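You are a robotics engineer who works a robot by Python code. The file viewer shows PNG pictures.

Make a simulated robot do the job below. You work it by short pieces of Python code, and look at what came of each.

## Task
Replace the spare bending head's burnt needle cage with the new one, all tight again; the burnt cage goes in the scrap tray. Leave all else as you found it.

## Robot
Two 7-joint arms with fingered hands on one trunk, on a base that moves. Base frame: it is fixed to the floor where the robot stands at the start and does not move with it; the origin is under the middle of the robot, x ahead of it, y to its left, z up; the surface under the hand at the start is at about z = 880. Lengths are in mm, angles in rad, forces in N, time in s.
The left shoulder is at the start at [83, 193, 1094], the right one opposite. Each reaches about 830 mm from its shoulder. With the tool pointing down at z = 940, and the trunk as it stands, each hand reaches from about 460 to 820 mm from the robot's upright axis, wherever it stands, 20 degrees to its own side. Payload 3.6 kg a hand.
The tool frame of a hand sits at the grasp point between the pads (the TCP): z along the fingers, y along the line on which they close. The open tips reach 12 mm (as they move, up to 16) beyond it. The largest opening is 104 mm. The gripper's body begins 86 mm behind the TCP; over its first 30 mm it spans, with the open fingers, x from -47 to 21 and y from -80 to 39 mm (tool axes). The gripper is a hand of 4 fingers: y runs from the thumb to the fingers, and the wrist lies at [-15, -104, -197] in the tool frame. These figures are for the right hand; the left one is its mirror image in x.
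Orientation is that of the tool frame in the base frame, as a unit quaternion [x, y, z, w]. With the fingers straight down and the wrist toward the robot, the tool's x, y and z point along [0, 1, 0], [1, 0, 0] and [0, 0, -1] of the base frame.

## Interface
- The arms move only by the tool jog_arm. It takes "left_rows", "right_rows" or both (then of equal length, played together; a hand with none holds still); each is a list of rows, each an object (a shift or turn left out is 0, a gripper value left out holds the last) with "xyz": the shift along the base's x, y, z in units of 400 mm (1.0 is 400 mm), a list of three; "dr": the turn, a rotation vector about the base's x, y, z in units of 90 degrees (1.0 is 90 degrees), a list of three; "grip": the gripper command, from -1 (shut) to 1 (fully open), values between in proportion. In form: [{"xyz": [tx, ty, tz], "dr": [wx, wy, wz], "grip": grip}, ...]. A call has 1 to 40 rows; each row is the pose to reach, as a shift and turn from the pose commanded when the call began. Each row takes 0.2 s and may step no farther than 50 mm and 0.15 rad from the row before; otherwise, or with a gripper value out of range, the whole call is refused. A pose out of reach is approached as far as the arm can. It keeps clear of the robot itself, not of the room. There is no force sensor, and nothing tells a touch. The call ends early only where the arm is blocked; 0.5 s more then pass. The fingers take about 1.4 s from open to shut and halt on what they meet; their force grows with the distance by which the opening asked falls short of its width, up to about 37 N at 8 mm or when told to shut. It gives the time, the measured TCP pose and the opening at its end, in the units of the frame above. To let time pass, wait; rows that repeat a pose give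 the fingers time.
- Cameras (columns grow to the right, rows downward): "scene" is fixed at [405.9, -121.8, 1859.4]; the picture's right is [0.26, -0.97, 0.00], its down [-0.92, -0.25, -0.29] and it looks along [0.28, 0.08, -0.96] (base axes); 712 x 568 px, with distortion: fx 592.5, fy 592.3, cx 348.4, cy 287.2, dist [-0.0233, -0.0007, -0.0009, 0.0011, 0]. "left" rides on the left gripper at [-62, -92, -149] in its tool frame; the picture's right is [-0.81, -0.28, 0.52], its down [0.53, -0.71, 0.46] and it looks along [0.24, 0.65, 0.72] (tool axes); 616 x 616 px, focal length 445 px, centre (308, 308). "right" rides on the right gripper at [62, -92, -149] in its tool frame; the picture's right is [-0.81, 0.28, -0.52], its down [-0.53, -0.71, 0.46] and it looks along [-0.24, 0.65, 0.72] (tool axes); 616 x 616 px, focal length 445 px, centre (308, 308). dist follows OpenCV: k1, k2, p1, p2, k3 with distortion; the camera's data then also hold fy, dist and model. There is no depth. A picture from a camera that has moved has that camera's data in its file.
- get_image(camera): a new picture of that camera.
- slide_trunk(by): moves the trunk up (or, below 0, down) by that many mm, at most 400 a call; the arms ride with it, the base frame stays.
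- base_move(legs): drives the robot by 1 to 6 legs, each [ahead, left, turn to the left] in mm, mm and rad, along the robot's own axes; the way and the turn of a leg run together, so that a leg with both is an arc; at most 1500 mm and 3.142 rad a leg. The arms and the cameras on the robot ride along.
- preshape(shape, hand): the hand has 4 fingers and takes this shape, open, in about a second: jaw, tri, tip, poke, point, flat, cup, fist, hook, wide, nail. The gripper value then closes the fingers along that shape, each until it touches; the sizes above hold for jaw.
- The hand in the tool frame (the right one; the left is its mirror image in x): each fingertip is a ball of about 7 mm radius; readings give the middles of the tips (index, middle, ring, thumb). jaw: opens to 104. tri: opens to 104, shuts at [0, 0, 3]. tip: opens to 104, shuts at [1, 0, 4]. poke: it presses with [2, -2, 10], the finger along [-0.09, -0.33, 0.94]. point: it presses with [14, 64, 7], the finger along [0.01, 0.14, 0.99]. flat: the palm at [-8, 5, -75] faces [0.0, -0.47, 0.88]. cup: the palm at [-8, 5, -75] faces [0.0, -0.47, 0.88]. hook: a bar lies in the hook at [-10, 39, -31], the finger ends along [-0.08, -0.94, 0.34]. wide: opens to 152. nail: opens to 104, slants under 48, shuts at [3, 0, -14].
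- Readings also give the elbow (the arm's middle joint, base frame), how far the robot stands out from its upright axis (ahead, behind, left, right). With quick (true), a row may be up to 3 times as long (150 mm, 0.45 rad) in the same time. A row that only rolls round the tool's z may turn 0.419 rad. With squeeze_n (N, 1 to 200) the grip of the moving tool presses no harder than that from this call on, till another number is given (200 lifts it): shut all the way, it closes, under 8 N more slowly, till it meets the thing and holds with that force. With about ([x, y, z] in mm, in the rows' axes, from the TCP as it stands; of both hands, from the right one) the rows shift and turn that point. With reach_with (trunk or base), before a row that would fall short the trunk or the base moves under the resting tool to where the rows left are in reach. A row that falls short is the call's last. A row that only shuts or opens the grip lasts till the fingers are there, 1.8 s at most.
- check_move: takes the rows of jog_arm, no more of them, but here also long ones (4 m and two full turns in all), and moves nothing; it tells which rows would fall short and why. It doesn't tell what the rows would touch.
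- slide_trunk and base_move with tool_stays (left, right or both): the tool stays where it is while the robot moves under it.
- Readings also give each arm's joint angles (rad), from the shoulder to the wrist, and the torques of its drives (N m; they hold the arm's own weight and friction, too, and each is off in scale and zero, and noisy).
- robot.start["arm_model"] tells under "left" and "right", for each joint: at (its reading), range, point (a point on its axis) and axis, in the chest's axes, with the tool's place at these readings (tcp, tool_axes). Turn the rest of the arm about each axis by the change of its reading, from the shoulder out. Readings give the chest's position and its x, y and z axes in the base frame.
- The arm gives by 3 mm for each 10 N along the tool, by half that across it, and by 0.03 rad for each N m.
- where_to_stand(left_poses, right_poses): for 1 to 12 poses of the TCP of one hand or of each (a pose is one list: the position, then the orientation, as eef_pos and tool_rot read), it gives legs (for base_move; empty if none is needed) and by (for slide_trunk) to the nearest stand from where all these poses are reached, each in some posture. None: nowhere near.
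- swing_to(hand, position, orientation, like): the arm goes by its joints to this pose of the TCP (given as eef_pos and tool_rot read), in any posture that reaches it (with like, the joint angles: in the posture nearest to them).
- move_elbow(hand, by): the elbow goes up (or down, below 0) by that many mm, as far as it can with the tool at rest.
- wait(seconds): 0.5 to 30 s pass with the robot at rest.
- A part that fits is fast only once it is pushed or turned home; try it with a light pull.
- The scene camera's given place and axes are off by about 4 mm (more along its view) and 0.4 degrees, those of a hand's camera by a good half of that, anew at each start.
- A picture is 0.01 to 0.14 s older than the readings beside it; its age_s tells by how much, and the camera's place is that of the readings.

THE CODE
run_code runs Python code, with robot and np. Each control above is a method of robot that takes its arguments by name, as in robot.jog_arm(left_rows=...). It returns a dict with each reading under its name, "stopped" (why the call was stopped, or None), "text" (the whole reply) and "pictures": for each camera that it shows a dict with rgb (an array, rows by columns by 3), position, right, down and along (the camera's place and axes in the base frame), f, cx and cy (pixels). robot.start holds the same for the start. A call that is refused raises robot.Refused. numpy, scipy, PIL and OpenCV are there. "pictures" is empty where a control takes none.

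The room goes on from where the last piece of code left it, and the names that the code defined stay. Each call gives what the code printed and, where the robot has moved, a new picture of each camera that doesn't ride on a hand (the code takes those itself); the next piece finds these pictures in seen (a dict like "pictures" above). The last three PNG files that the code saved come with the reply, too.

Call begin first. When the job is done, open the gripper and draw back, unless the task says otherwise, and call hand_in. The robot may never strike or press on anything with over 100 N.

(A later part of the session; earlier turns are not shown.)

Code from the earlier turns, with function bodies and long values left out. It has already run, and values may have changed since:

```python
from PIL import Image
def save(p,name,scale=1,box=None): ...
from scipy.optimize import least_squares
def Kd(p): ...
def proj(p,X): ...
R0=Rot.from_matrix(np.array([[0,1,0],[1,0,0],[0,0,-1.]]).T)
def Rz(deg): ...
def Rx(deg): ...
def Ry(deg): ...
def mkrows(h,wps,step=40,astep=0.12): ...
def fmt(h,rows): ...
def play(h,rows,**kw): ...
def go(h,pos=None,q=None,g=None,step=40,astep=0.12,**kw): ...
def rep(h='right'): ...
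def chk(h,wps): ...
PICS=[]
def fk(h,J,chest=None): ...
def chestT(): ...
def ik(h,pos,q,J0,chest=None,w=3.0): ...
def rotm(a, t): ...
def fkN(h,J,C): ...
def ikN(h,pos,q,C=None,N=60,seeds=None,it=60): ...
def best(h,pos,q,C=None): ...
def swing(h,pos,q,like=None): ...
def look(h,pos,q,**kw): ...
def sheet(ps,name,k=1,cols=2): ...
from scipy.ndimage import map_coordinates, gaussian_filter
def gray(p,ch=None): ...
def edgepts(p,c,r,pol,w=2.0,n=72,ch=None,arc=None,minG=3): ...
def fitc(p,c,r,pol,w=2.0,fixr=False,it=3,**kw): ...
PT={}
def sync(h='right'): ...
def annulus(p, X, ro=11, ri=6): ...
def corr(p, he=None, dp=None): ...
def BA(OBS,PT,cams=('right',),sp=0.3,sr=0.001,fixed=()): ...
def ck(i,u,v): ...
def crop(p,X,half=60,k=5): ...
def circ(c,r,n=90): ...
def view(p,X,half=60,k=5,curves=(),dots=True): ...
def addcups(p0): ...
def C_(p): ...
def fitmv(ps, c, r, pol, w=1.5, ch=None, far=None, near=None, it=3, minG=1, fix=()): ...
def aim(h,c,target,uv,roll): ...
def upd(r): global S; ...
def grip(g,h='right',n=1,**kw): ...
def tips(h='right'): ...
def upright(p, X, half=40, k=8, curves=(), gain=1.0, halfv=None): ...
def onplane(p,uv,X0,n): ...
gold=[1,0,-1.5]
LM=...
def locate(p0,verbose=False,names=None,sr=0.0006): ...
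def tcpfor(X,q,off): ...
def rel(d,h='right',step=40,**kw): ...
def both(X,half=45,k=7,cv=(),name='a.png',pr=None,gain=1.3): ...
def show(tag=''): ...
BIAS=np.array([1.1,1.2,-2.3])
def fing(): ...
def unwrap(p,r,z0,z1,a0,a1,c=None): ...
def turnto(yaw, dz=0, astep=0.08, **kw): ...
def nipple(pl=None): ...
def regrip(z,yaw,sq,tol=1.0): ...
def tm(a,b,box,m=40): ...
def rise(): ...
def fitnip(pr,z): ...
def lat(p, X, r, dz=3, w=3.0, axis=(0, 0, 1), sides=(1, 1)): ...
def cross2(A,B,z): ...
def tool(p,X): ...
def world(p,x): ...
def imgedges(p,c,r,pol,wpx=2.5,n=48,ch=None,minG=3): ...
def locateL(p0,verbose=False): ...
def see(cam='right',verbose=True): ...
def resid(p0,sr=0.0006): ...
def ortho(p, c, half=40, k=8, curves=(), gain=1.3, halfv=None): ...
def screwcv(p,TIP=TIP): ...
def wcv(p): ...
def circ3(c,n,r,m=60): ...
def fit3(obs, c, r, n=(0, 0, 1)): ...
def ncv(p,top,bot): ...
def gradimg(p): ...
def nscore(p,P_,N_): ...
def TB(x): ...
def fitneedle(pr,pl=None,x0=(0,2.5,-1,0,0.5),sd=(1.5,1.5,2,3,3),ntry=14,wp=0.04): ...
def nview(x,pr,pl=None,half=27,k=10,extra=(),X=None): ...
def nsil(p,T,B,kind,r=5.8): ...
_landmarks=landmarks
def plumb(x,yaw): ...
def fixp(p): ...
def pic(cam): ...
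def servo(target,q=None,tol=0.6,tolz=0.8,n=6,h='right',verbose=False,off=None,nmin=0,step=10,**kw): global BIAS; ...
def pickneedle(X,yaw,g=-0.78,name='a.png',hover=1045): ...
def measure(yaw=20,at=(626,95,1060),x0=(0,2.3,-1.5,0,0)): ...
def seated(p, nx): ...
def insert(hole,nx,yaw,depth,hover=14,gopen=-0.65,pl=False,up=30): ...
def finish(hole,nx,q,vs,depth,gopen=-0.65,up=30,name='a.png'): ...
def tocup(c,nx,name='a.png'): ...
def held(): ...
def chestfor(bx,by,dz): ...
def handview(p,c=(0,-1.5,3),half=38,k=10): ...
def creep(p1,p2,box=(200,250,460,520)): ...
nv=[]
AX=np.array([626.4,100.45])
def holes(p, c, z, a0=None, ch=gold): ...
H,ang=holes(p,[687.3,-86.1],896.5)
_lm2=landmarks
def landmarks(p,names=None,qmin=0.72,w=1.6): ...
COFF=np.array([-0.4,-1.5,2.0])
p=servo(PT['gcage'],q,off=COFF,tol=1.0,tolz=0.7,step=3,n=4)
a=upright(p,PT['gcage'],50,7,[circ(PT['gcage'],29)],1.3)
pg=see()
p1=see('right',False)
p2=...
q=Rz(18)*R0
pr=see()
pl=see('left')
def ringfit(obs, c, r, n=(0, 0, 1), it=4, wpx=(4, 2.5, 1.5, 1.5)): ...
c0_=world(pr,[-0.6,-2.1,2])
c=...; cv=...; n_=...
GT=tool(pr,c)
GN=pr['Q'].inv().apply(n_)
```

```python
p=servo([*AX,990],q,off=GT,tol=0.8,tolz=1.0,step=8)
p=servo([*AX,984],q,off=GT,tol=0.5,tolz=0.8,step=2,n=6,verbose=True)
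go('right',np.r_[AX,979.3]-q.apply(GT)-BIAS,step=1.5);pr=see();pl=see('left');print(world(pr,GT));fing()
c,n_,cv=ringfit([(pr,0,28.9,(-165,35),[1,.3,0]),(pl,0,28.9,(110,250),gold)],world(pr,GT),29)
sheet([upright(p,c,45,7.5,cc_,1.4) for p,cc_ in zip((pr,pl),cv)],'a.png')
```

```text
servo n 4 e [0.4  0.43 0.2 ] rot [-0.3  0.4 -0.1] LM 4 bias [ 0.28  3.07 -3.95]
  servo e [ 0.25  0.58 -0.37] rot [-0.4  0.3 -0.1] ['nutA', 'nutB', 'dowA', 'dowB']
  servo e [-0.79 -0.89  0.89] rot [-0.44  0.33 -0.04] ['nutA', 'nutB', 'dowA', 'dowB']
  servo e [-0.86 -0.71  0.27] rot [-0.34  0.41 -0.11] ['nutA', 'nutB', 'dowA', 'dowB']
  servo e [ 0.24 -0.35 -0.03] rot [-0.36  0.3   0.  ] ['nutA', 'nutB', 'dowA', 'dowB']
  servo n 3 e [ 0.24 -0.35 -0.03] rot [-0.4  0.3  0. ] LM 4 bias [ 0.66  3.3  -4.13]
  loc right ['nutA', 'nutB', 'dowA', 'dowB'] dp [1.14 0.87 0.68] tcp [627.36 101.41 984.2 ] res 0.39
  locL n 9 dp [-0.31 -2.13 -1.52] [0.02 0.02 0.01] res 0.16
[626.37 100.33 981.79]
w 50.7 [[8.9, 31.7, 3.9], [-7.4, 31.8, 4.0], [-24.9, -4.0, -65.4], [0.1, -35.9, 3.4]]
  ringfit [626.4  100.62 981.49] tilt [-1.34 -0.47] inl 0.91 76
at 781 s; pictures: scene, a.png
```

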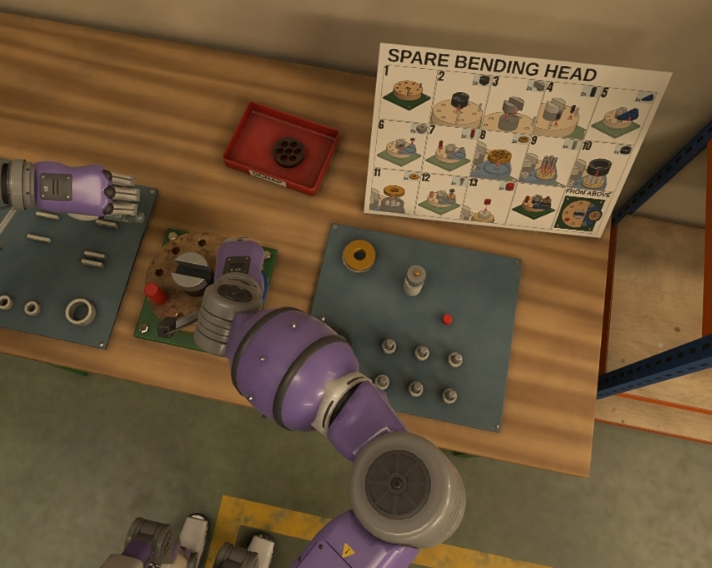

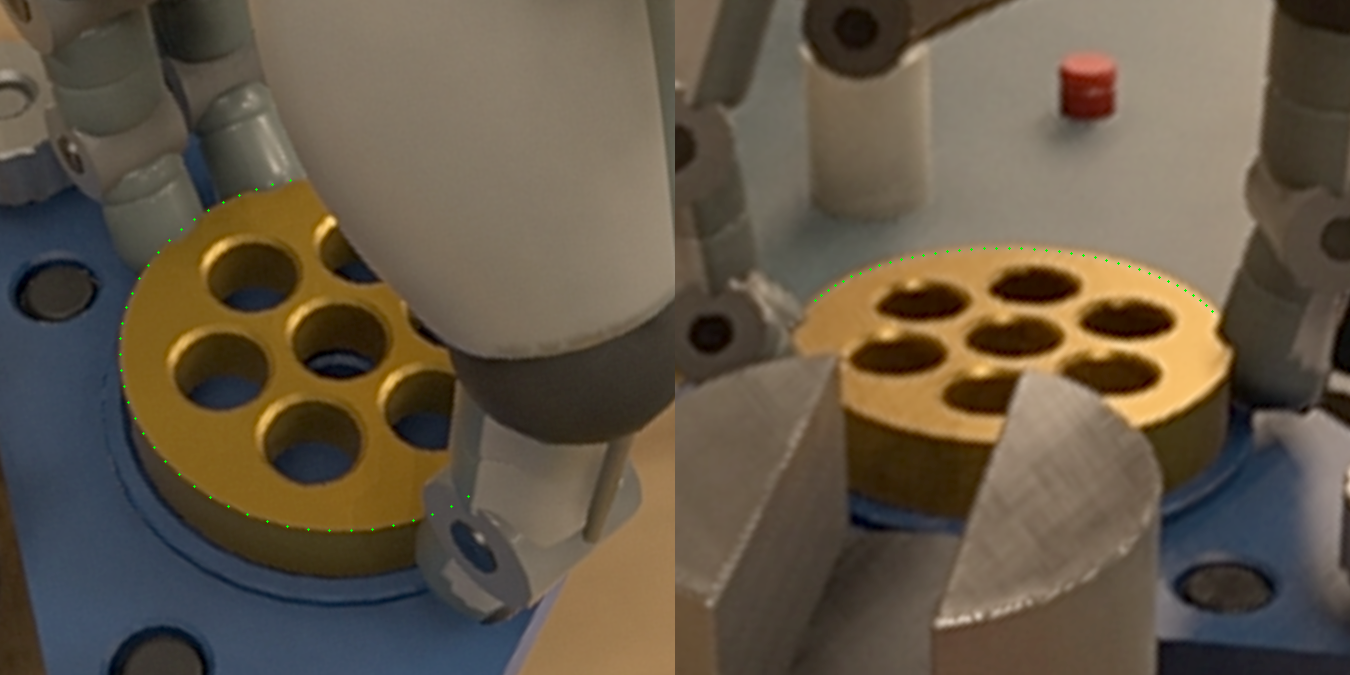

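```python
rel([0,0,1.0]);grip(0.2);grip(0.36);upd(robot.wait(seconds=0.5))
rel([0,0,45],step=8)
nv=[]
for pos,yaw in[((615,60,1035),15),((635,50,1035),55)]:
    go('right',pos,Rz(yaw)*R0,step=30);upd(robot.wait(seconds=0.5));nv.append(see())
pl=see('left')
c,n_,cv=ringfit([(nv[0],0,28.9,(-180,180),[1,.3,0]),(nv[1],0,28.9,(-180,180),[1,.3,0]),(pl,0,28.9,(110,250),gold)],[*AX,979.3],29)
for p in nv: H,ang=holes(p,c,c[2]-0.8,34)
sheet([upright(p,c,42,7,[circ(c,28.9),np.concatenate([circ(h,6.5,16) for h in H])],1.4) for p in(*nv,pl)],'a.png',1,3)
```

```text
loc right ['nutA', 'nutB', 'dowA', 'dowB'] dp [ 0.58 -0.17  0.55] tcp [ 613.87   64.4  1029.59] res 0.27
  loc right ['nutA', 'nutB', 'dowA', 'dowB'] dp [ 0.07  0.14 -0.09] tcp [ 632.99   52.94 1030.54] res 0.26
  locL n 9 dp [-0.21 -2.1  -1.43] [ 0.04  0.05 -0.01] res 0.13
  ringfit [626.02 100.26 979.87] tilt [-0.63 -0.54] inl 0.91 122
  holes c [626.01 100.14] ang 32.7 n [0, 1, 2, 3, 4, 5, 6] maxres 0.25639755883571524
  holes c [626.    99.98] ang 32.7 n [0, 1, 2, 3, 4, 5, 6] maxres 0.23115015835760744
at 789 s; pictures: scene, a.png
```

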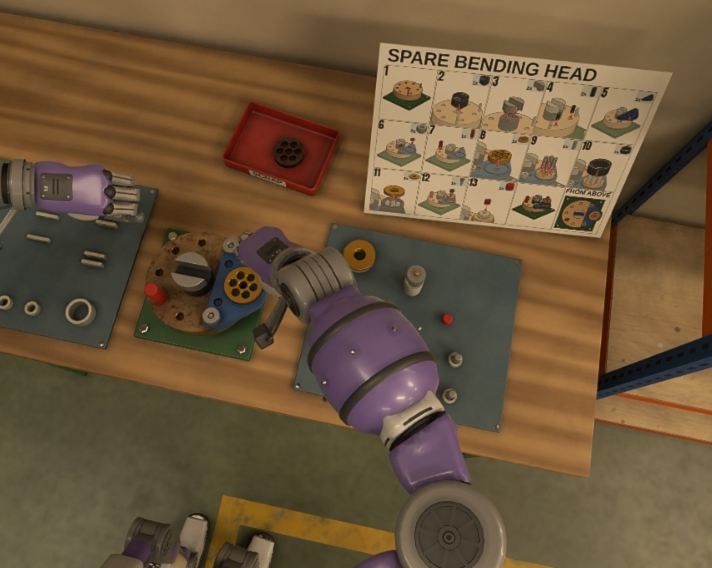

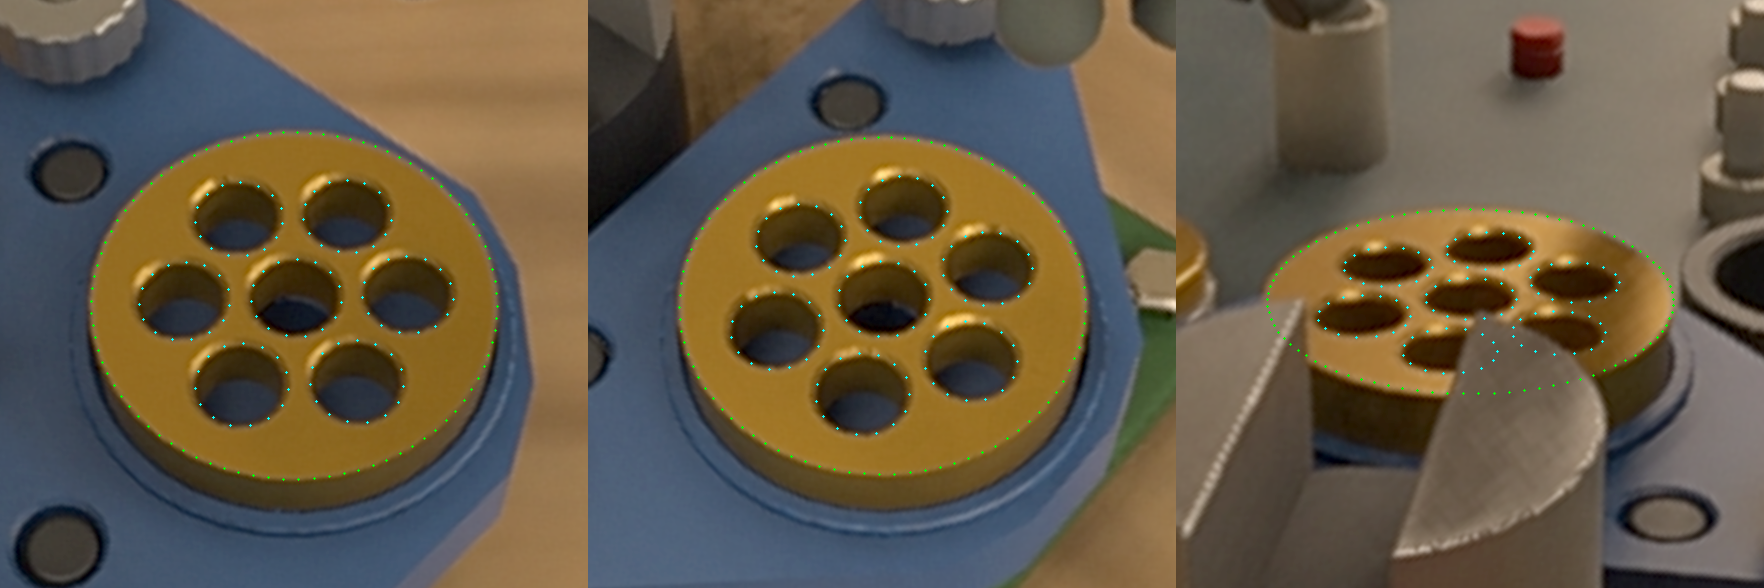

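```python
print('new',fitmv(nv,[*AX,979.3],29,0,2,near=100),fitmv(nv,[*AX,979.3],29,0,2,near=100,fix=(3,)))
oldL=[p for p in PICS if p['cam']=='left' and 'G' in p]
lefts=[p for p in PICS if p['cam']=='left']
po=locateL(lefts[-7]);print(po['id'],len(po['L']))
cv=[circ([*AX,979.3],29,50),circ([*AX,970],33,50)]
sheet([upright(p,[*AX,975],40,9,cv,1.6,halfv=26) for p in(locateL(lefts[-8]),pl)],'a.png')
```

```text
new (array([626.24, 100.35, 979.66,  29.17]), 0.96) (array([626.03, 100.28, 979.73,  29.  ]), 0.92)
427 9
at 789 s; pictures: a.png
```

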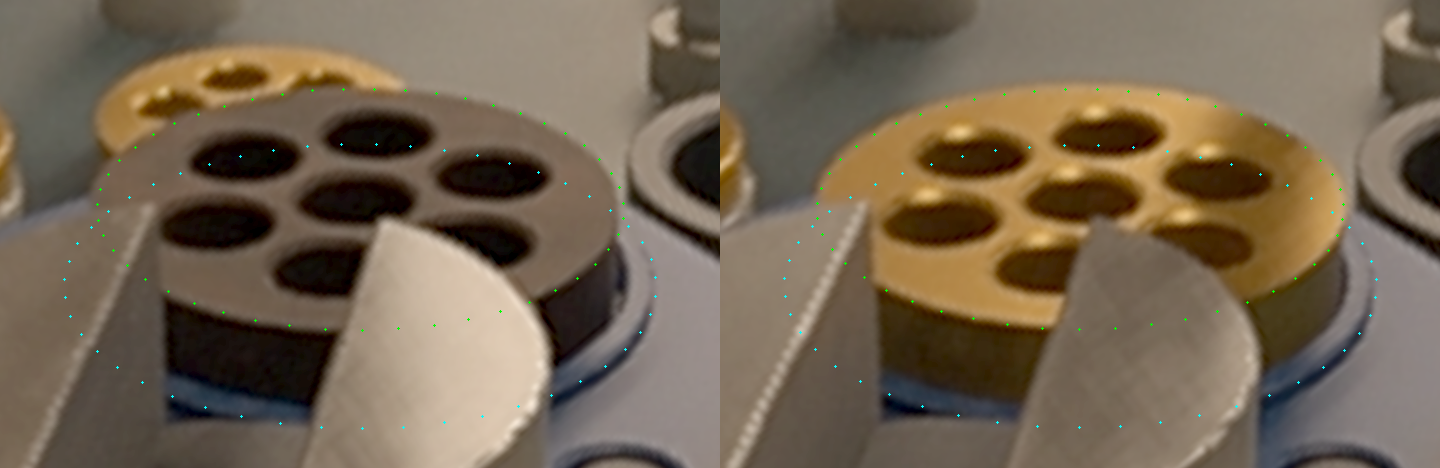

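```python
CG=np.array([626.15,100.2]);CA=32.7
def hole(k): t=np.radians(CA+60*k);return np.r_[CG+16.05*np.array([np.cos(t),np.sin(t)]),979.5]
NOFF=np.array([-0.2,1.0,-0.7])
def fromcup(c,yaw=25):
    q=Rz(yaw)*R0;X=PT[c]+[0,0,24.2]
    go('right',[610,-60,1050],q,g=-0.68,step=35,astep=0.14)
    go('right',[*X[:2],975],step=35)
    p=servo(X+[0,0,17],q,off=NOFF,tol=1.2,tolz=1.5,step=15)
    f=fitc(p,X-[0,0,1],5.8,0,1.4,fixr=True,arc=(yaw-34-100,yaw-34+100),minG=2);print('  top',f,X)
    if f is not None and f[2]>0.45 and np.linalg.norm(f[0][:2]-X[:2])<1.6: X[:2]=f[0][:2]
    p=servo(X,q,off=NOFF,tol=0.8,tolz=0.8,step=3,n=4)
    vs=[upright(p,X-[0,0,4],34,8,[circ(X,5,20)],1.5)]
    if np.linalg.norm(X-world(p,NOFF))>2: sheet(vs,'b.png');raise RuntimeError('not there')
    grip(-1,squeeze_n=6);upd(robot.wait(seconds=1.5));fing()
    rel([0,0,16],step=2.5);rel([0,0,30],step=10);assert held()
    go('right',[600,-60,1055],step=25);fing()
    nx,pr,pl=measure()
    return nx,vs+nview(nx,pr,pl,half=34,k=8)
nx,vs=fromcup('c3');sheet(vs,'b.png',0.9,3)
```

```text
servo n 0 e [ 0.28  0.01 -0.49] rot [-0.1  0.1 -0.1] LM 3 bias [ 0.46  3.29 -3.78]
  top (array([ 550.53, -147.18,  919.68]), 5.8, np.float64(0.6527777777777778)) [ 551.2  -146.12  920.68]
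  servo n 1 e [ 0.62 -0.07 -0.42] rot [-0.1  0.2 -0. ] LM 1 bias [ 0.62  1.92 -4.52]
w 6.5 [[7.4, 8.3, 3.4], [-8.5, 9.1, 4.4], [-25.5, -6.2, -63.2], [-0.6, -11.4, 2.1]]
w 6.7 [[8.6, 5.2, 3.9], [-8.5, 9.1, 4.4], [-24.9, -4.8, -64.2], [-1.7, -11.1, 1.5]]
  needle top [-0.62  1.03 -1.37] bot [-0.17  0.56 34.63] tilt [ 0.71 -0.75] score 8.99
at 804 s; pictures: scene, b.png
```

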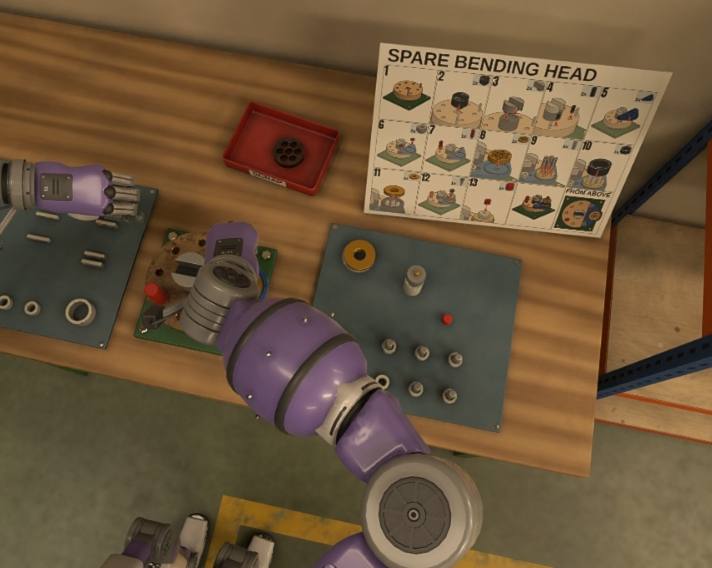

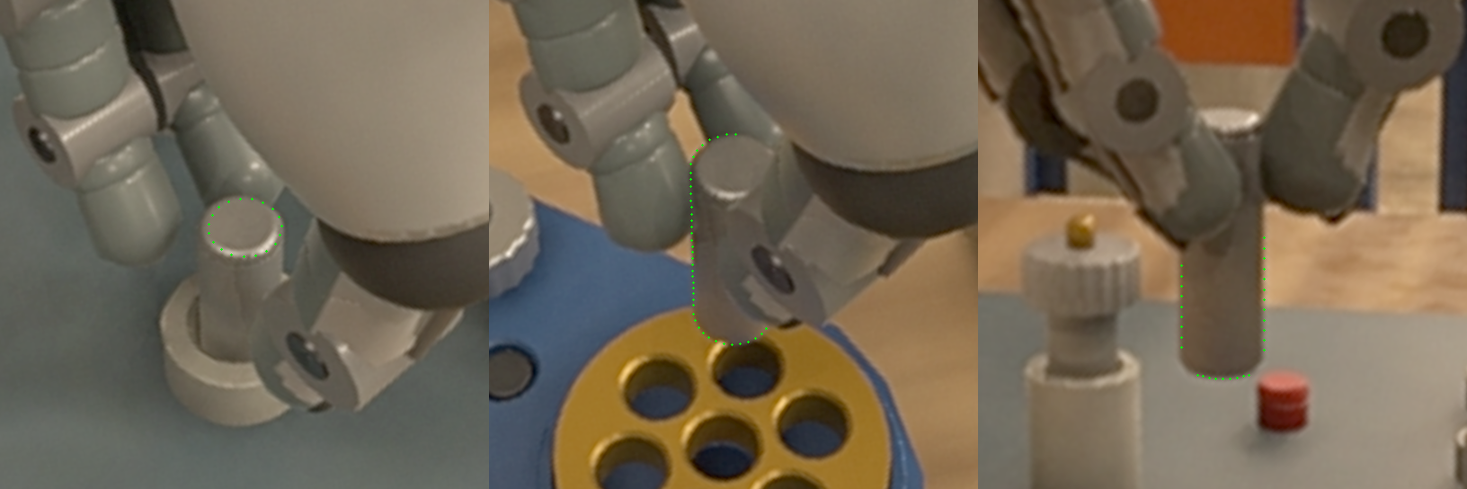

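```python
def tocage(k,nx,yaw,gopen=-0.7,name='a.png',hover=14,pre=1060):
    h=hole(k)
    go('right',[*h[:2],pre],plumb(nx,yaw),step=25,astep=0.09)
    nx,q,vs,d,z=insert(h,nx,yaw,11.5,hover=hover)
    if d<-2 or z>-2: sheet(vs,name);raise RuntimeError('on the rim?')
    finish(h,nx,q,vs,11.5,gopen=gopen,name=name)
    return nx
tocage(3,nx,22)
```

```text
servo n 0 e [ 1.25 -2.08 -0.44] rot [-0.   0.4 -0.4] LM 4 bias [-0.28  3.41 -4.21]
w 7.7 [[9.1, 5.7, 3.2], [-9.1, 7.7, 2.7], [-25.4, -4.1, -64.5], [-0.1, -10.9, 2.3]]
  needle top [-0.55  0.99 -1.33] bot [ 0.01  0.58 34.66] tilt [ 0.89 -0.66] score 4.13
  servo n 1 e [-0.23 -0.21  0.56] rot [-0.3  0.4 -0.3] LM 4 bias [-0.06  3.83 -3.91]
  in 4: [ 0.35 -0.25 -4.13] slip 0.0
  deep: [  0.25  -0.76 -11.74] slip 0.0
w 7.6 [[9.1, 5.7, 3.2], [-9.1, 7.7, 2.7], [-25.4, -4.1, -64.5], [-0.1, -10.9, 2.3]]
at 814 s; pictures: scene, a.png
```

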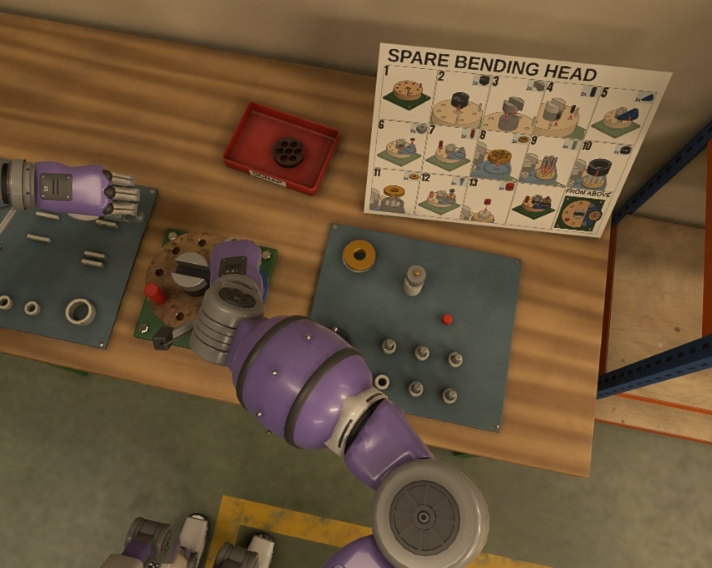

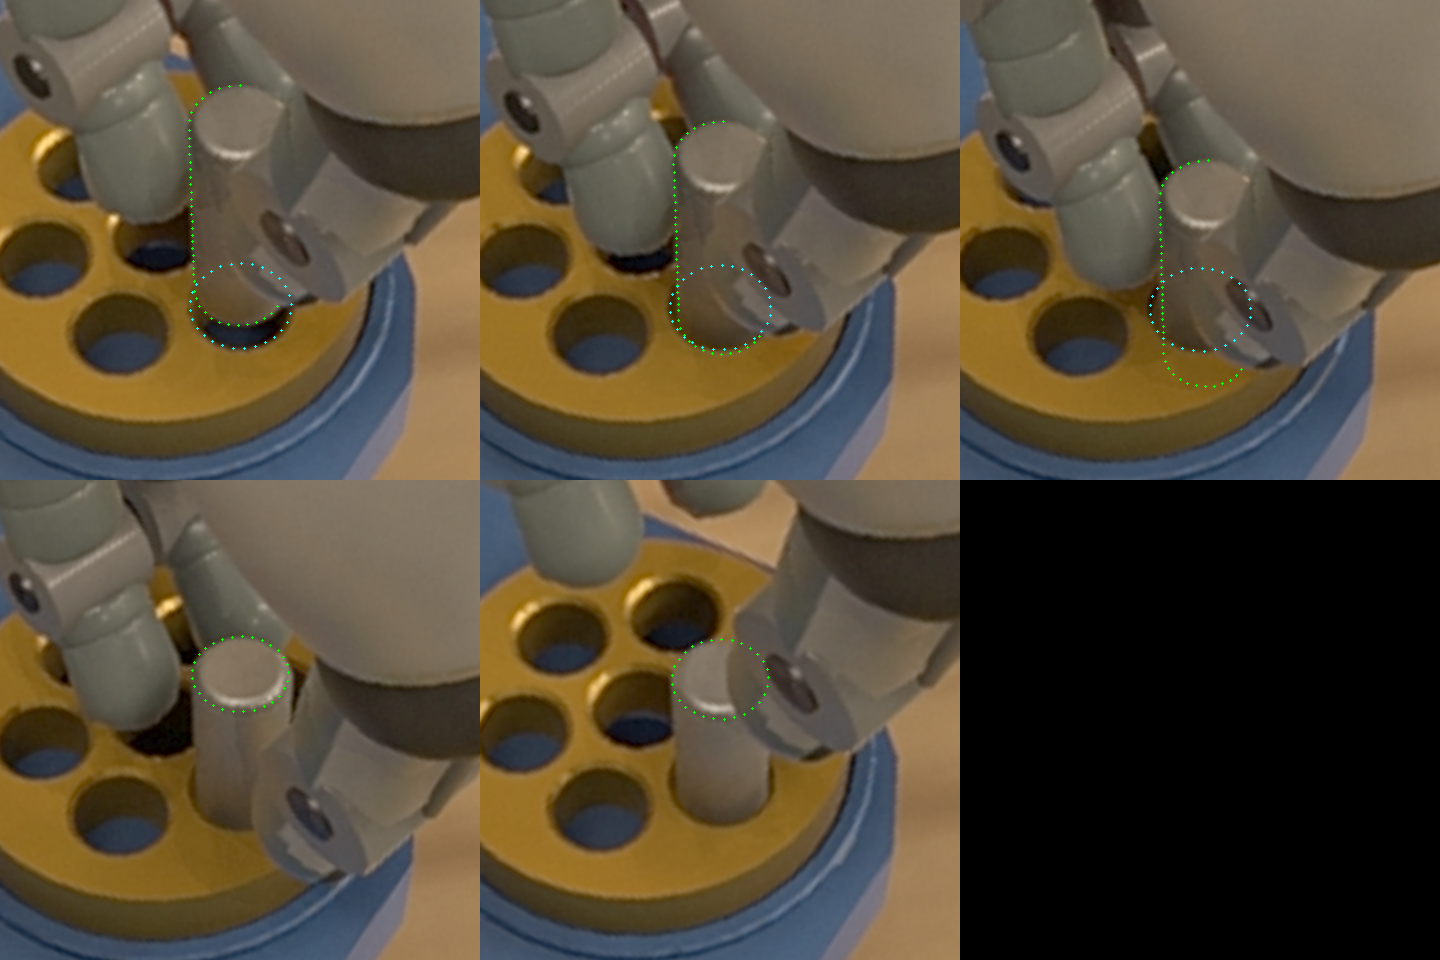

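```python
def recage(p,ks):
    global CG,CA
    C=[];K=[]
    for k in ks:
        h=hole(k) if k is not None else np.r_[CG,979.5]
        f=fitc(p,h-[0,0,0.8],6.5,1,1.5,ch=[1,0.3,0],fixr=True,minG=8)
        if f is not None and f[2]>0.45: C.append(f[0][:2]);K.append(k)
    f=fitc(p,np.r_[CG,979.7],29,0,1.3,ch=[1,0.3,0],fixr=True,minG=4)
    def mod(x): return np.array([x[:2]+(16.05*np.array([np.cos(np.radians(x[2]+60*k)),np.sin(np.radians(x[2]+60*k))]) if k is not None else 0) for k in K]).reshape(-1,2)
    s_=least_squares(lambda x:np.r_[(mod(x)-np.array(C).reshape(-1,2)).ravel(),(x[:2]-f[0][:2])*(f[2]>0.3),(x-np.r_[CG,CA])*[.2,.2,.05]],np.r_[CG,CA],loss='soft_l1',f_scale=0.2)
    print('  cage',s_.x,'was',CG,round(CA,1),'holes',K,'rim',f[0][:2],round(f[2],2),'maxres',np.abs(s_.fun).max().round(2));CG=s_.x[:2];CA=s_.x[2]
def tocage(k,nx,yaw,gopen=-0.7,name='a.png',hover=14):
    h=hole(k);q=plumb(nx,yaw)
    go('right',[*h[:2],1060],q,step=25,astep=0.09)
    servo(h+[0,0,29],q,off=TB(nx)[1],tol=1.0,tolz=2,step=8)
    nx,q,vs,d,z=insert(h,nx,yaw,11.5,hover=hover)
    if d<-2 or z>-2: sheet(vs,name);raise RuntimeError('on the rim?')
    finish(h,nx,q,vs,11.5,gopen=gopen,name=name)
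    Image.open(name).resize((1080,720)).save(name)
nx,vs=fromcup('c0');sheet(vs,'b.png',0.7,3)
pr=see('right',False);recage(pr,[None,0,1,2,4,5])
tocage(2,nx,24,gopen=-0.75)
```

```text
servo n 1 e [-0.48  0.42 -0.77] rot [ 0.1  0.5 -0. ] LM 4 bias [ 0.33  1.81 -3.99]
  top (array([ 611.21, -142.18,  919.77]), 5.8, np.float64(0.7361111111111112)) [ 611.26 -142.35  920.77]
  servo n 0 e [-0.29  0.04  0.29] rot [ 0.   0.5 -0.1] LM 1 bias [ 0.54  1.78 -4.2 ]
w 3.4 [[9.9, 7.1, 4.5], [-9.4, 10.4, 3.9], [-24.7, -3.9, -64.7], [0.4, -8.8, 2.6]]
w 3.5 [[9.9, 7.1, 4.5], [-9.3, 10.4, 2.6], [-24.7, -3.9, -64.7], [0.9, -9.6, 2.7]]
  needle top [-0.46  3.04 -1.79] bot [-0.12  0.89 34.14] tilt [ 0.53 -3.42] score 8.94
  cage [626.3  100.17  32.6 ] was [626.15 100.2 ] 32.7 holes [None, 0, 1, 2, 4, 5] rim [626.3  100.36] 0.72 maxres 0.39
  servo n 2 e [0.46 0.78 0.8 ] rot [-0.2  0.2 -0.4] LM 3 bias [ 0.32  3.7  -4.17]
  servo n 0 e [ 1.01 -0.25  0.61] rot [-0.2  0.1 -0.4] LM 4 bias [-0.4   3.88 -4.61]
w 3.0 [[9.9, 7.1, 4.5], [-9.3, 10.4, 2.6], [-24.7, -3.9, -64.7], [0.4, -9.1, 3.3]]
  needle top [-0.44  3.08 -1.83] bot [ 0.48  0.42 34.06] tilt [ 1.46 -4.21] score 3.96
  servo n 1 e [-0.57  0.24  0.41] rot [-0.3  0.1 -0.4] LM 4 bias [-0.54  3.83 -3.57]
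  in 4: [-0.09 -1.01 -4.21] slip -0.5
  deep: [ -0.05  -0.57 -11.04] slip -0.5
w 3.0 [[9.9, 7.1, 4.5], [-9.3, 10.4, 2.6], [-24.7, -3.9, -64.7], [0.4, -9.1, 3.3]]
at 841 s; pictures: scene, b.png, a.png
```

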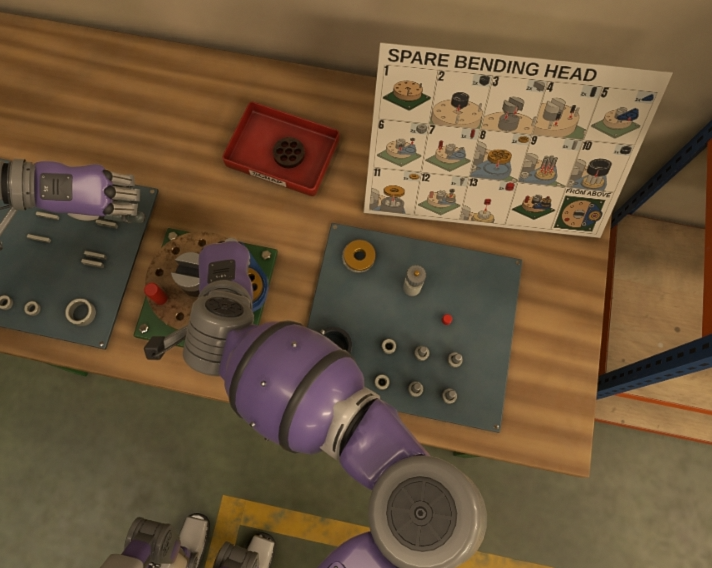

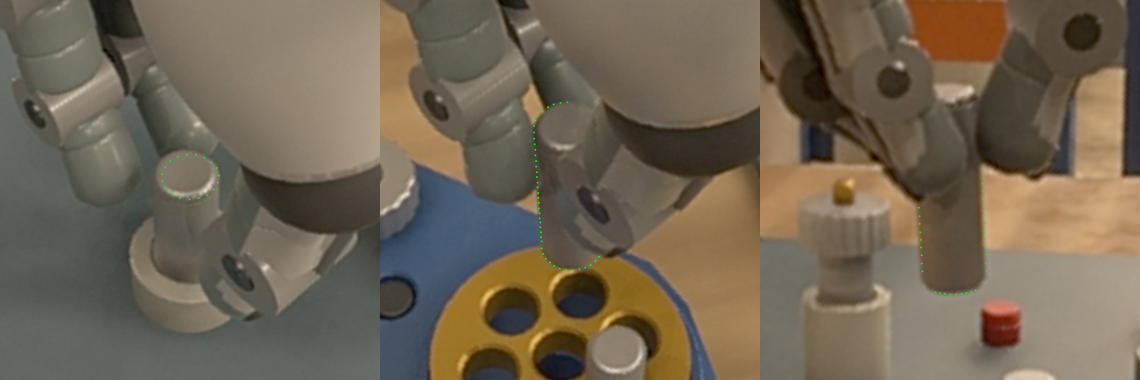

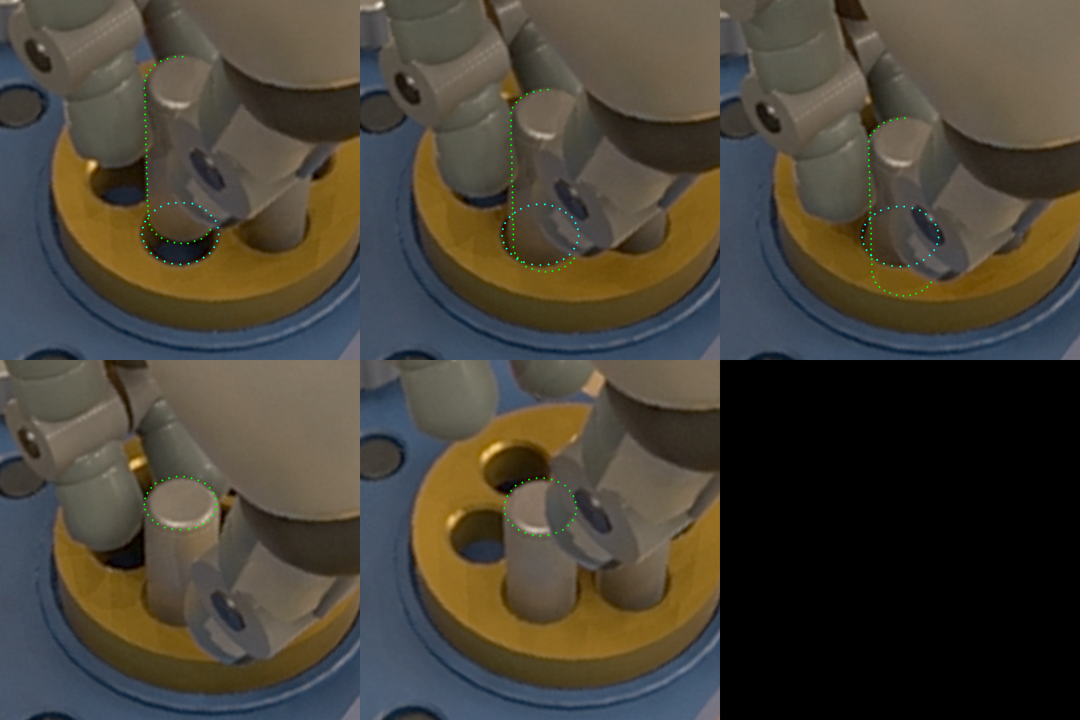

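```python
nx,vs=fromcup('c4');sheet(vs,'b.png',0.7,3)
pr=see('right',False);recage(pr,[None,0,1,4,5])
tocage(4,nx,42,gopen=-0.75)
```

```text
servo n 1 e [ 0.42 -0.19  0.32] rot [-0.1  0.6 -0.1] LM 3 bias [-0.23  1.96 -4.77]
  top (array([ 554.6 , -201.59,  919.72]), 5.8, np.float64(0.6944444444444444)) [ 554.63 -201.23  920.72]
  servo n 1 e [-0.3   0.58 -0.02] rot [-0.2  0.6  0. ] LM 2 bias [-0.14  2.17 -3.7 ]
w 2.9 [[9.7, 6.0, 4.6], [-9.3, 8.5, 4.0], [-25.0, -4.6, -66.1], [0.3, -10.3, 2.9]]
w 2.9 [[9.7, 6.0, 4.6], [-9.5, 9.2, 3.0], [-25.0, -4.6, -66.1], [0.3, -10.3, 2.9]]
  needle top [-0.19  2.6  -1.12] bot [-0.23  0.27 34.8 ] tilt [-0.06 -3.7 ] score 9.08
  cage [626.42 100.08  32.67] was [626.3  100.17] 32.6 holes [0, 1, 5] rim [626.3  100.22] 0.78 maxres 0.38
  servo n 1 e [-0.67  0.02 -0.14] rot [-0.5  0.  -0.1] LM 4 bias [-0.86  2.99 -3.72]
  servo n 0 e [-0.67 -0.03 -0.08] rot [-0.4  0.  -0. ] LM 4 bias [-0.38  3.01 -3.66]
w 2.9 [[9.7, 6.0, 4.6], [-7.9, 9.0, 2.6], [-25.0, -4.6, -66.1], [0.3, -10.3, 2.9]]
  needle top [ 0.02  2.75 -1.07] bot [ 0.03  0.46 34.86] tilt [ 0.01 -3.64] score 3.92
  servo n 3 e [-0.02  0.66 -0.4 ] rot [-0.1  0.2 -0. ] LM 4 bias [ 0.07  3.42 -3.94]
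  in 4: [ 0.3  -1.15 -3.98] slip 0.0
  deep: [  0.22  -0.52 -11.36] slip -0.5
w 2.9 [[9.7, 6.0, 4.6], [-7.9, 9.0, 2.6], [-25.0, -4.6, -66.1], [0.3, -10.3, 2.9]]
at 872 s; pictures: scene, b.png, a.png
```

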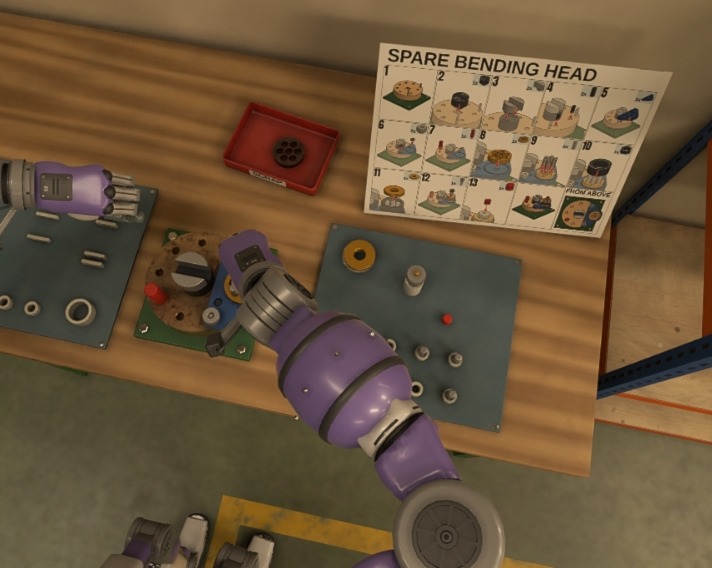

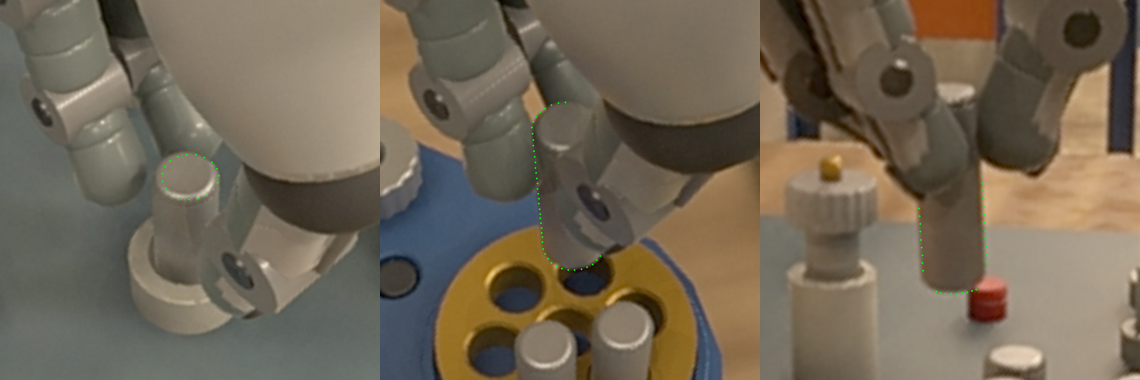

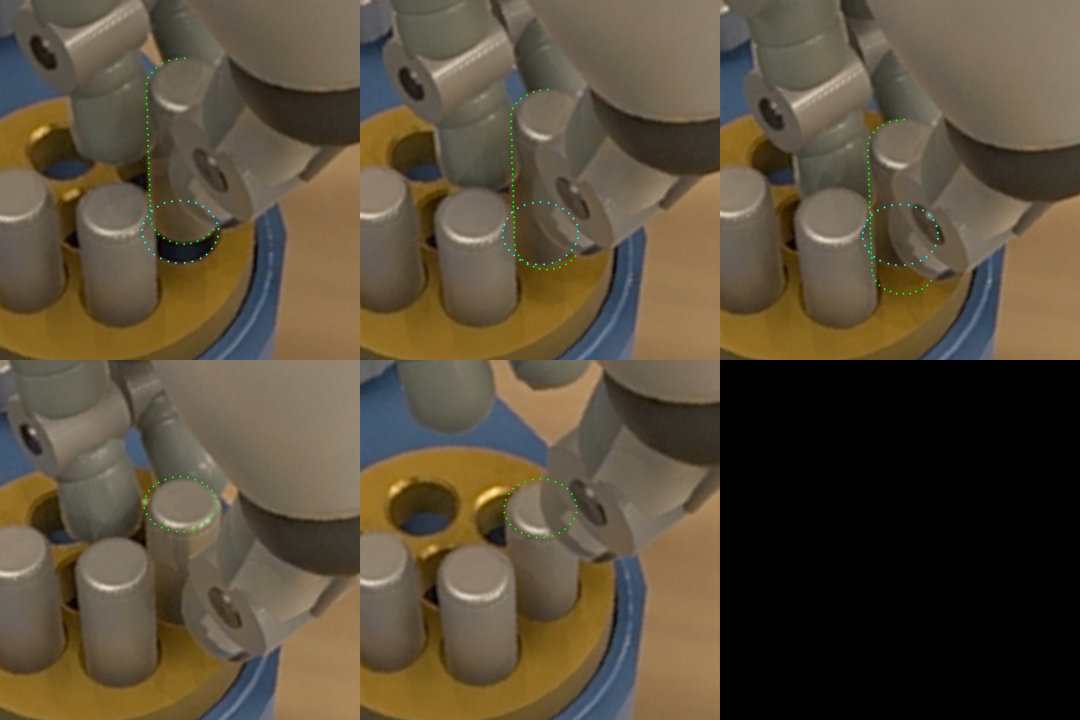

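```python
nx,vs=fromcup('c1');sheet(vs,'b.png',0.7,3)
pr=see('right',False);recage(pr,[0,1,5])
tocage(1,nx,-34,gopen=-0.76)
```

```text
servo n 0 e [-0.05  1.18 -0.09] rot [-0.3  0.5 -0.1] LM 5 bias [ 0.1   2.58 -3.88]
  top (array([ 614.44, -197.27,  919.83]), 5.8, np.float64(0.5972222222222222)) [ 614.71 -197.46  920.83]
  servo n 3 e [0.85 0.12 0.49] rot [-0.3  0.3 -0.2] LM 4 bias [-0.44  2.55 -3.85]
w 4.3 [[8.8, 7.6, 4.3], [-9.1, 9.6, 3.7], [-25.0, -6.2, -62.8], [-0.1, -9.6, 3.4]]
w 2.9 [[8.2, 8.0, 3.9], [-9.5, 9.9, 4.5], [-25.2, -4.3, -65.5], [-0.6, -8.7, 3.3]]
  needle top [-0.53  2.55 -1.9 ] bot [-0.18  1.92 34.09] tilt [ 0.57 -1.01] score 8.59
  cage [626.39 100.16  32.65] was [626.42 100.08] 32.7 holes [0, 1, 5] rim [626.3  100.27] 0.81 maxres 0.29
  servo n 1 e [-0.46  0.4   0.78] rot [ 0.2  0.3 -0.3] LM 6 bias [-1.15  3.46 -3.48]
  servo n 0 e [-0.76 -0.17  0.36] rot [ 0.1  0.3 -0.3] LM 5 bias [-0.6   3.58 -3.74]
w 1.7 [[8.7, 8.3, 3.6], [-8.8, 8.7, 4.3], [-25.3, -5.6, -64.6], [-0.2, -10.2, 2.6]]
  needle top [-0.31  2.19 -1.69] bot [ 0.55  2.3  34.3 ] tilt [1.37 0.17] score 4.23
  servo n 1 e [-0.04  0.09  0.73] rot [ 0.   0.1 -0.4] LM 5 bias [-0.74  4.45 -3.8 ]
  in 4: [-0.36  0.12 -5.25] slip 0.5
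  deep: [  0.18  -0.14 -11.64] slip 0.0
w 3.5 [[8.7, 8.3, 3.6], [-8.9, 9.9, 5.4], [-25.3, -5.6, -64.6], [-0.7, -9.0, 2.9]]
at 903 s; pictures: scene, b.png, a.png
```

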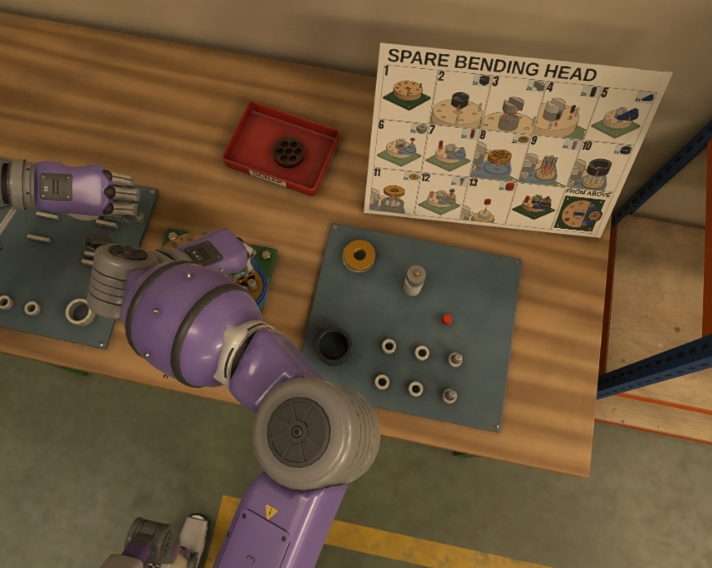

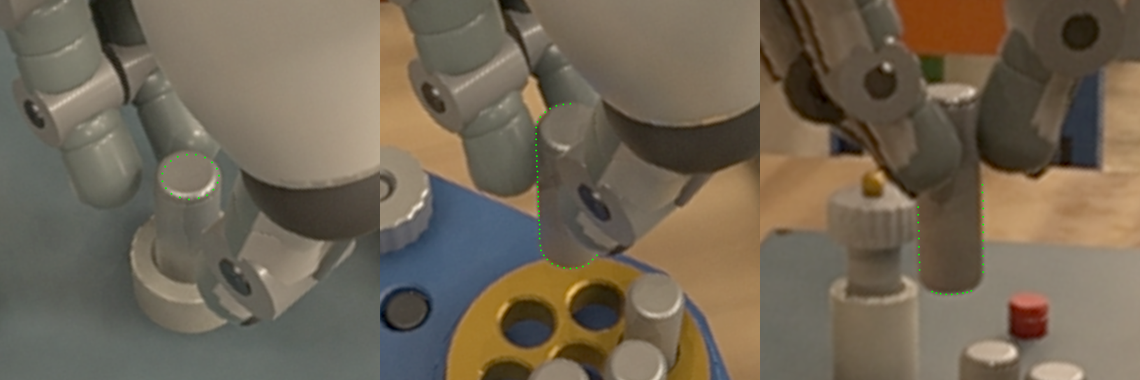

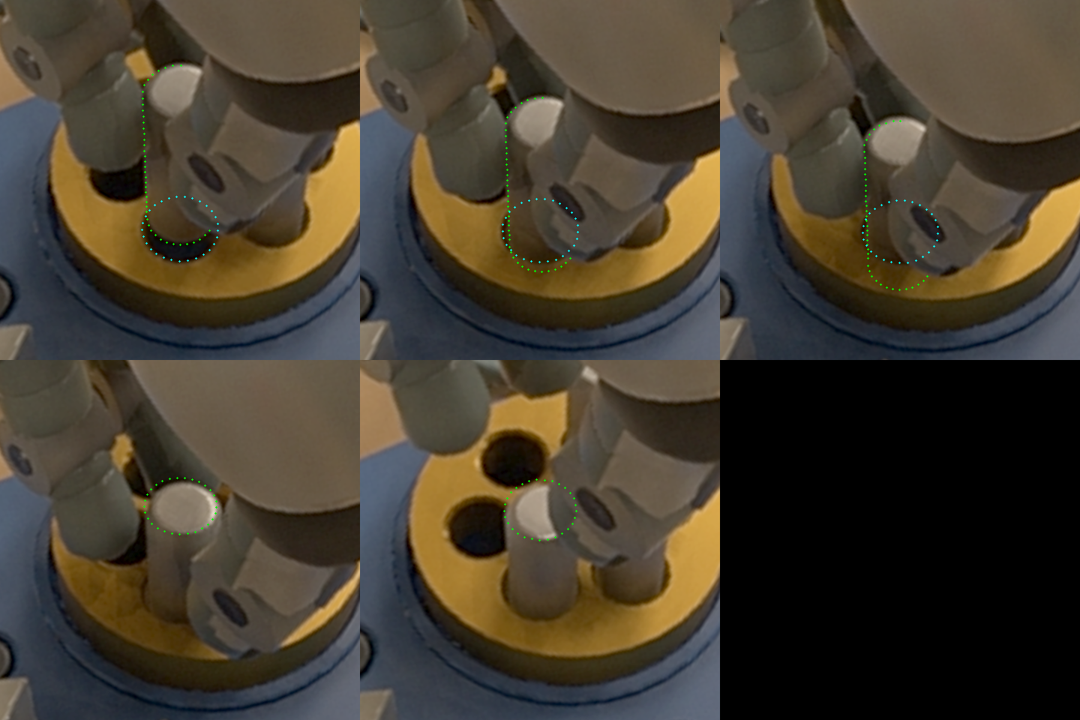

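```python
def finish(hole,nx,q,vs,depth,gopen=-0.65,up=30,name='a.png'):
    T,Bt=TB(nx);ex=[circ(hole,6.7,30)];Xv=hole+[0,0,15]
    go('right',hole+[0,0,-depth]-q.apply(Bt)-BIAS,step=1.5);p=see('right',False);d=seated(p,nx);print('  deep:',world(p,Bt)-hole,'slip',d);fing()
    vs+=nview(nx,p,extra=ex,half=30,k=8,X=Xv)
    if d<-3 or world(p,Bt)[2]-hole[2]>-depth+3: sheet(vs,name,1,3);raise RuntimeError('not in')
    ex=[circ(hole+[0,0,24.1],5.8,30)]
    grip(gopen);upd(robot.wait(seconds=0.5));fing();p=see('right',False)
    t=tool(p,hole+[0,0,24]);dd=p['Q'].apply([t[0]+0.2,t[1]-0.6,0]);dd[2]=0;print('  recentre',dd)
    rel(dd+[0,0,1.2],step=1.5);p=see('right',False);print('  needle in tool',tool(p,hole+[0,0,24]))
    vs.append(upright(p,Xv,30,8,ex,1.5))
    rel([0,0,15],step=2);rel([0,0,up-16],step=10);vs.append(upright(see('right',False),Xv,30,8,ex,1.5))
    vs.append(upright(see('left',False),[*AX,990],30,8,(),1.5))
    sheet(vs,name,1,3)
NOFF=np.array([-0.2,0.6,0.2])
nx,vs=fromcup('c5');sheet(vs,'b.png',0.7,3)
pr=see('right',False);recage(pr,[0,5])
tocage(5,nx,-29,gopen=-0.8)
```

```text
servo n 1 e [-0.03 -0.18  0.16] rot [-0.2  0.3 -0.1] LM 5 bias [-0.26  2.94 -4.54]
  top (array([ 558.22, -257.45,  919.95]), 5.8, np.float64(0.6527777777777778)) [ 557.99 -256.38  920.95]
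  servo n 3 e [ 0.32  0.18 -0.97] rot [-0.2  0.3 -0.2] LM 5 bias [-1.21  3.28 -4.01]
w 3.1 [[8.9, 7.4, 3.9], [-8.8, 8.7, 4.4], [-25.3, -5.3, -64.0], [0.5, -9.5, 3.4]]
w 2.1 [[8.5, 6.8, 4.5], [-9.1, 8.9, 3.0], [-26.3, -4.5, -66.0], [-0.2, -9.4, 3.2]]
  needle top [-0.87  2.38  0.5 ] bot [-0.81  1.09 36.48] tilt [ 0.09 -2.04] score 8.89
  cage [626.62 100.16  31.54] was [626.39 100.16] 32.6 holes [0, 5] rim [626.21 100.25] 0.76 maxres 0.4
  servo n 2 e [ 0.57  0.18 -0.94] rot [ 0.3  0.5 -0.4] LM 7 bias [-0.5   3.97 -3.93]
  servo n 0 e [-0.51  0.33  0.1 ] rot [ 0.4  0.4 -0.4] LM 6 bias [-0.14  3.74 -4.  ]
w 1.6 [[8.7, 7.3, 5.7], [-8.2, 8.9, 3.4], [-26.3, -4.5, -66.0], [-0.8, -8.1, 3.4]]
  needle top [-0.74  2.7   0.4 ] bot [-0.96  1.13 36.36] tilt [-0.35 -2.5 ] score 4.41
  servo n 2 e [ 0.3   0.24 -0.22] rot [ 0.3  0.2 -0.4] LM 5 bias [-0.68  3.86 -4.45]
  in 4: [-0.21 -0.34 -3.37] slip 0.5
  deep: [ -0.1  -0.7 -10.9] slip 0.0
w 2.4 [[8.7, 7.3, 5.7], [-8.2, 8.9, 3.4], [-26.3, -4.5, -66.0], [-0.8, -8.1, 3.4]]
w 9.5 [[8.2, 12.4, 3.3], [-7.7, 11.9, 4.4], [-24.6, -7.2, -55.7], [-0.4, -12.7, 2.8]]
  recentre [ 1.76 -0.94  0.  ]
  needle in tool [-0.2   1.08  2.86]
at 938 s; pictures: scene, b.png, a.png
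```

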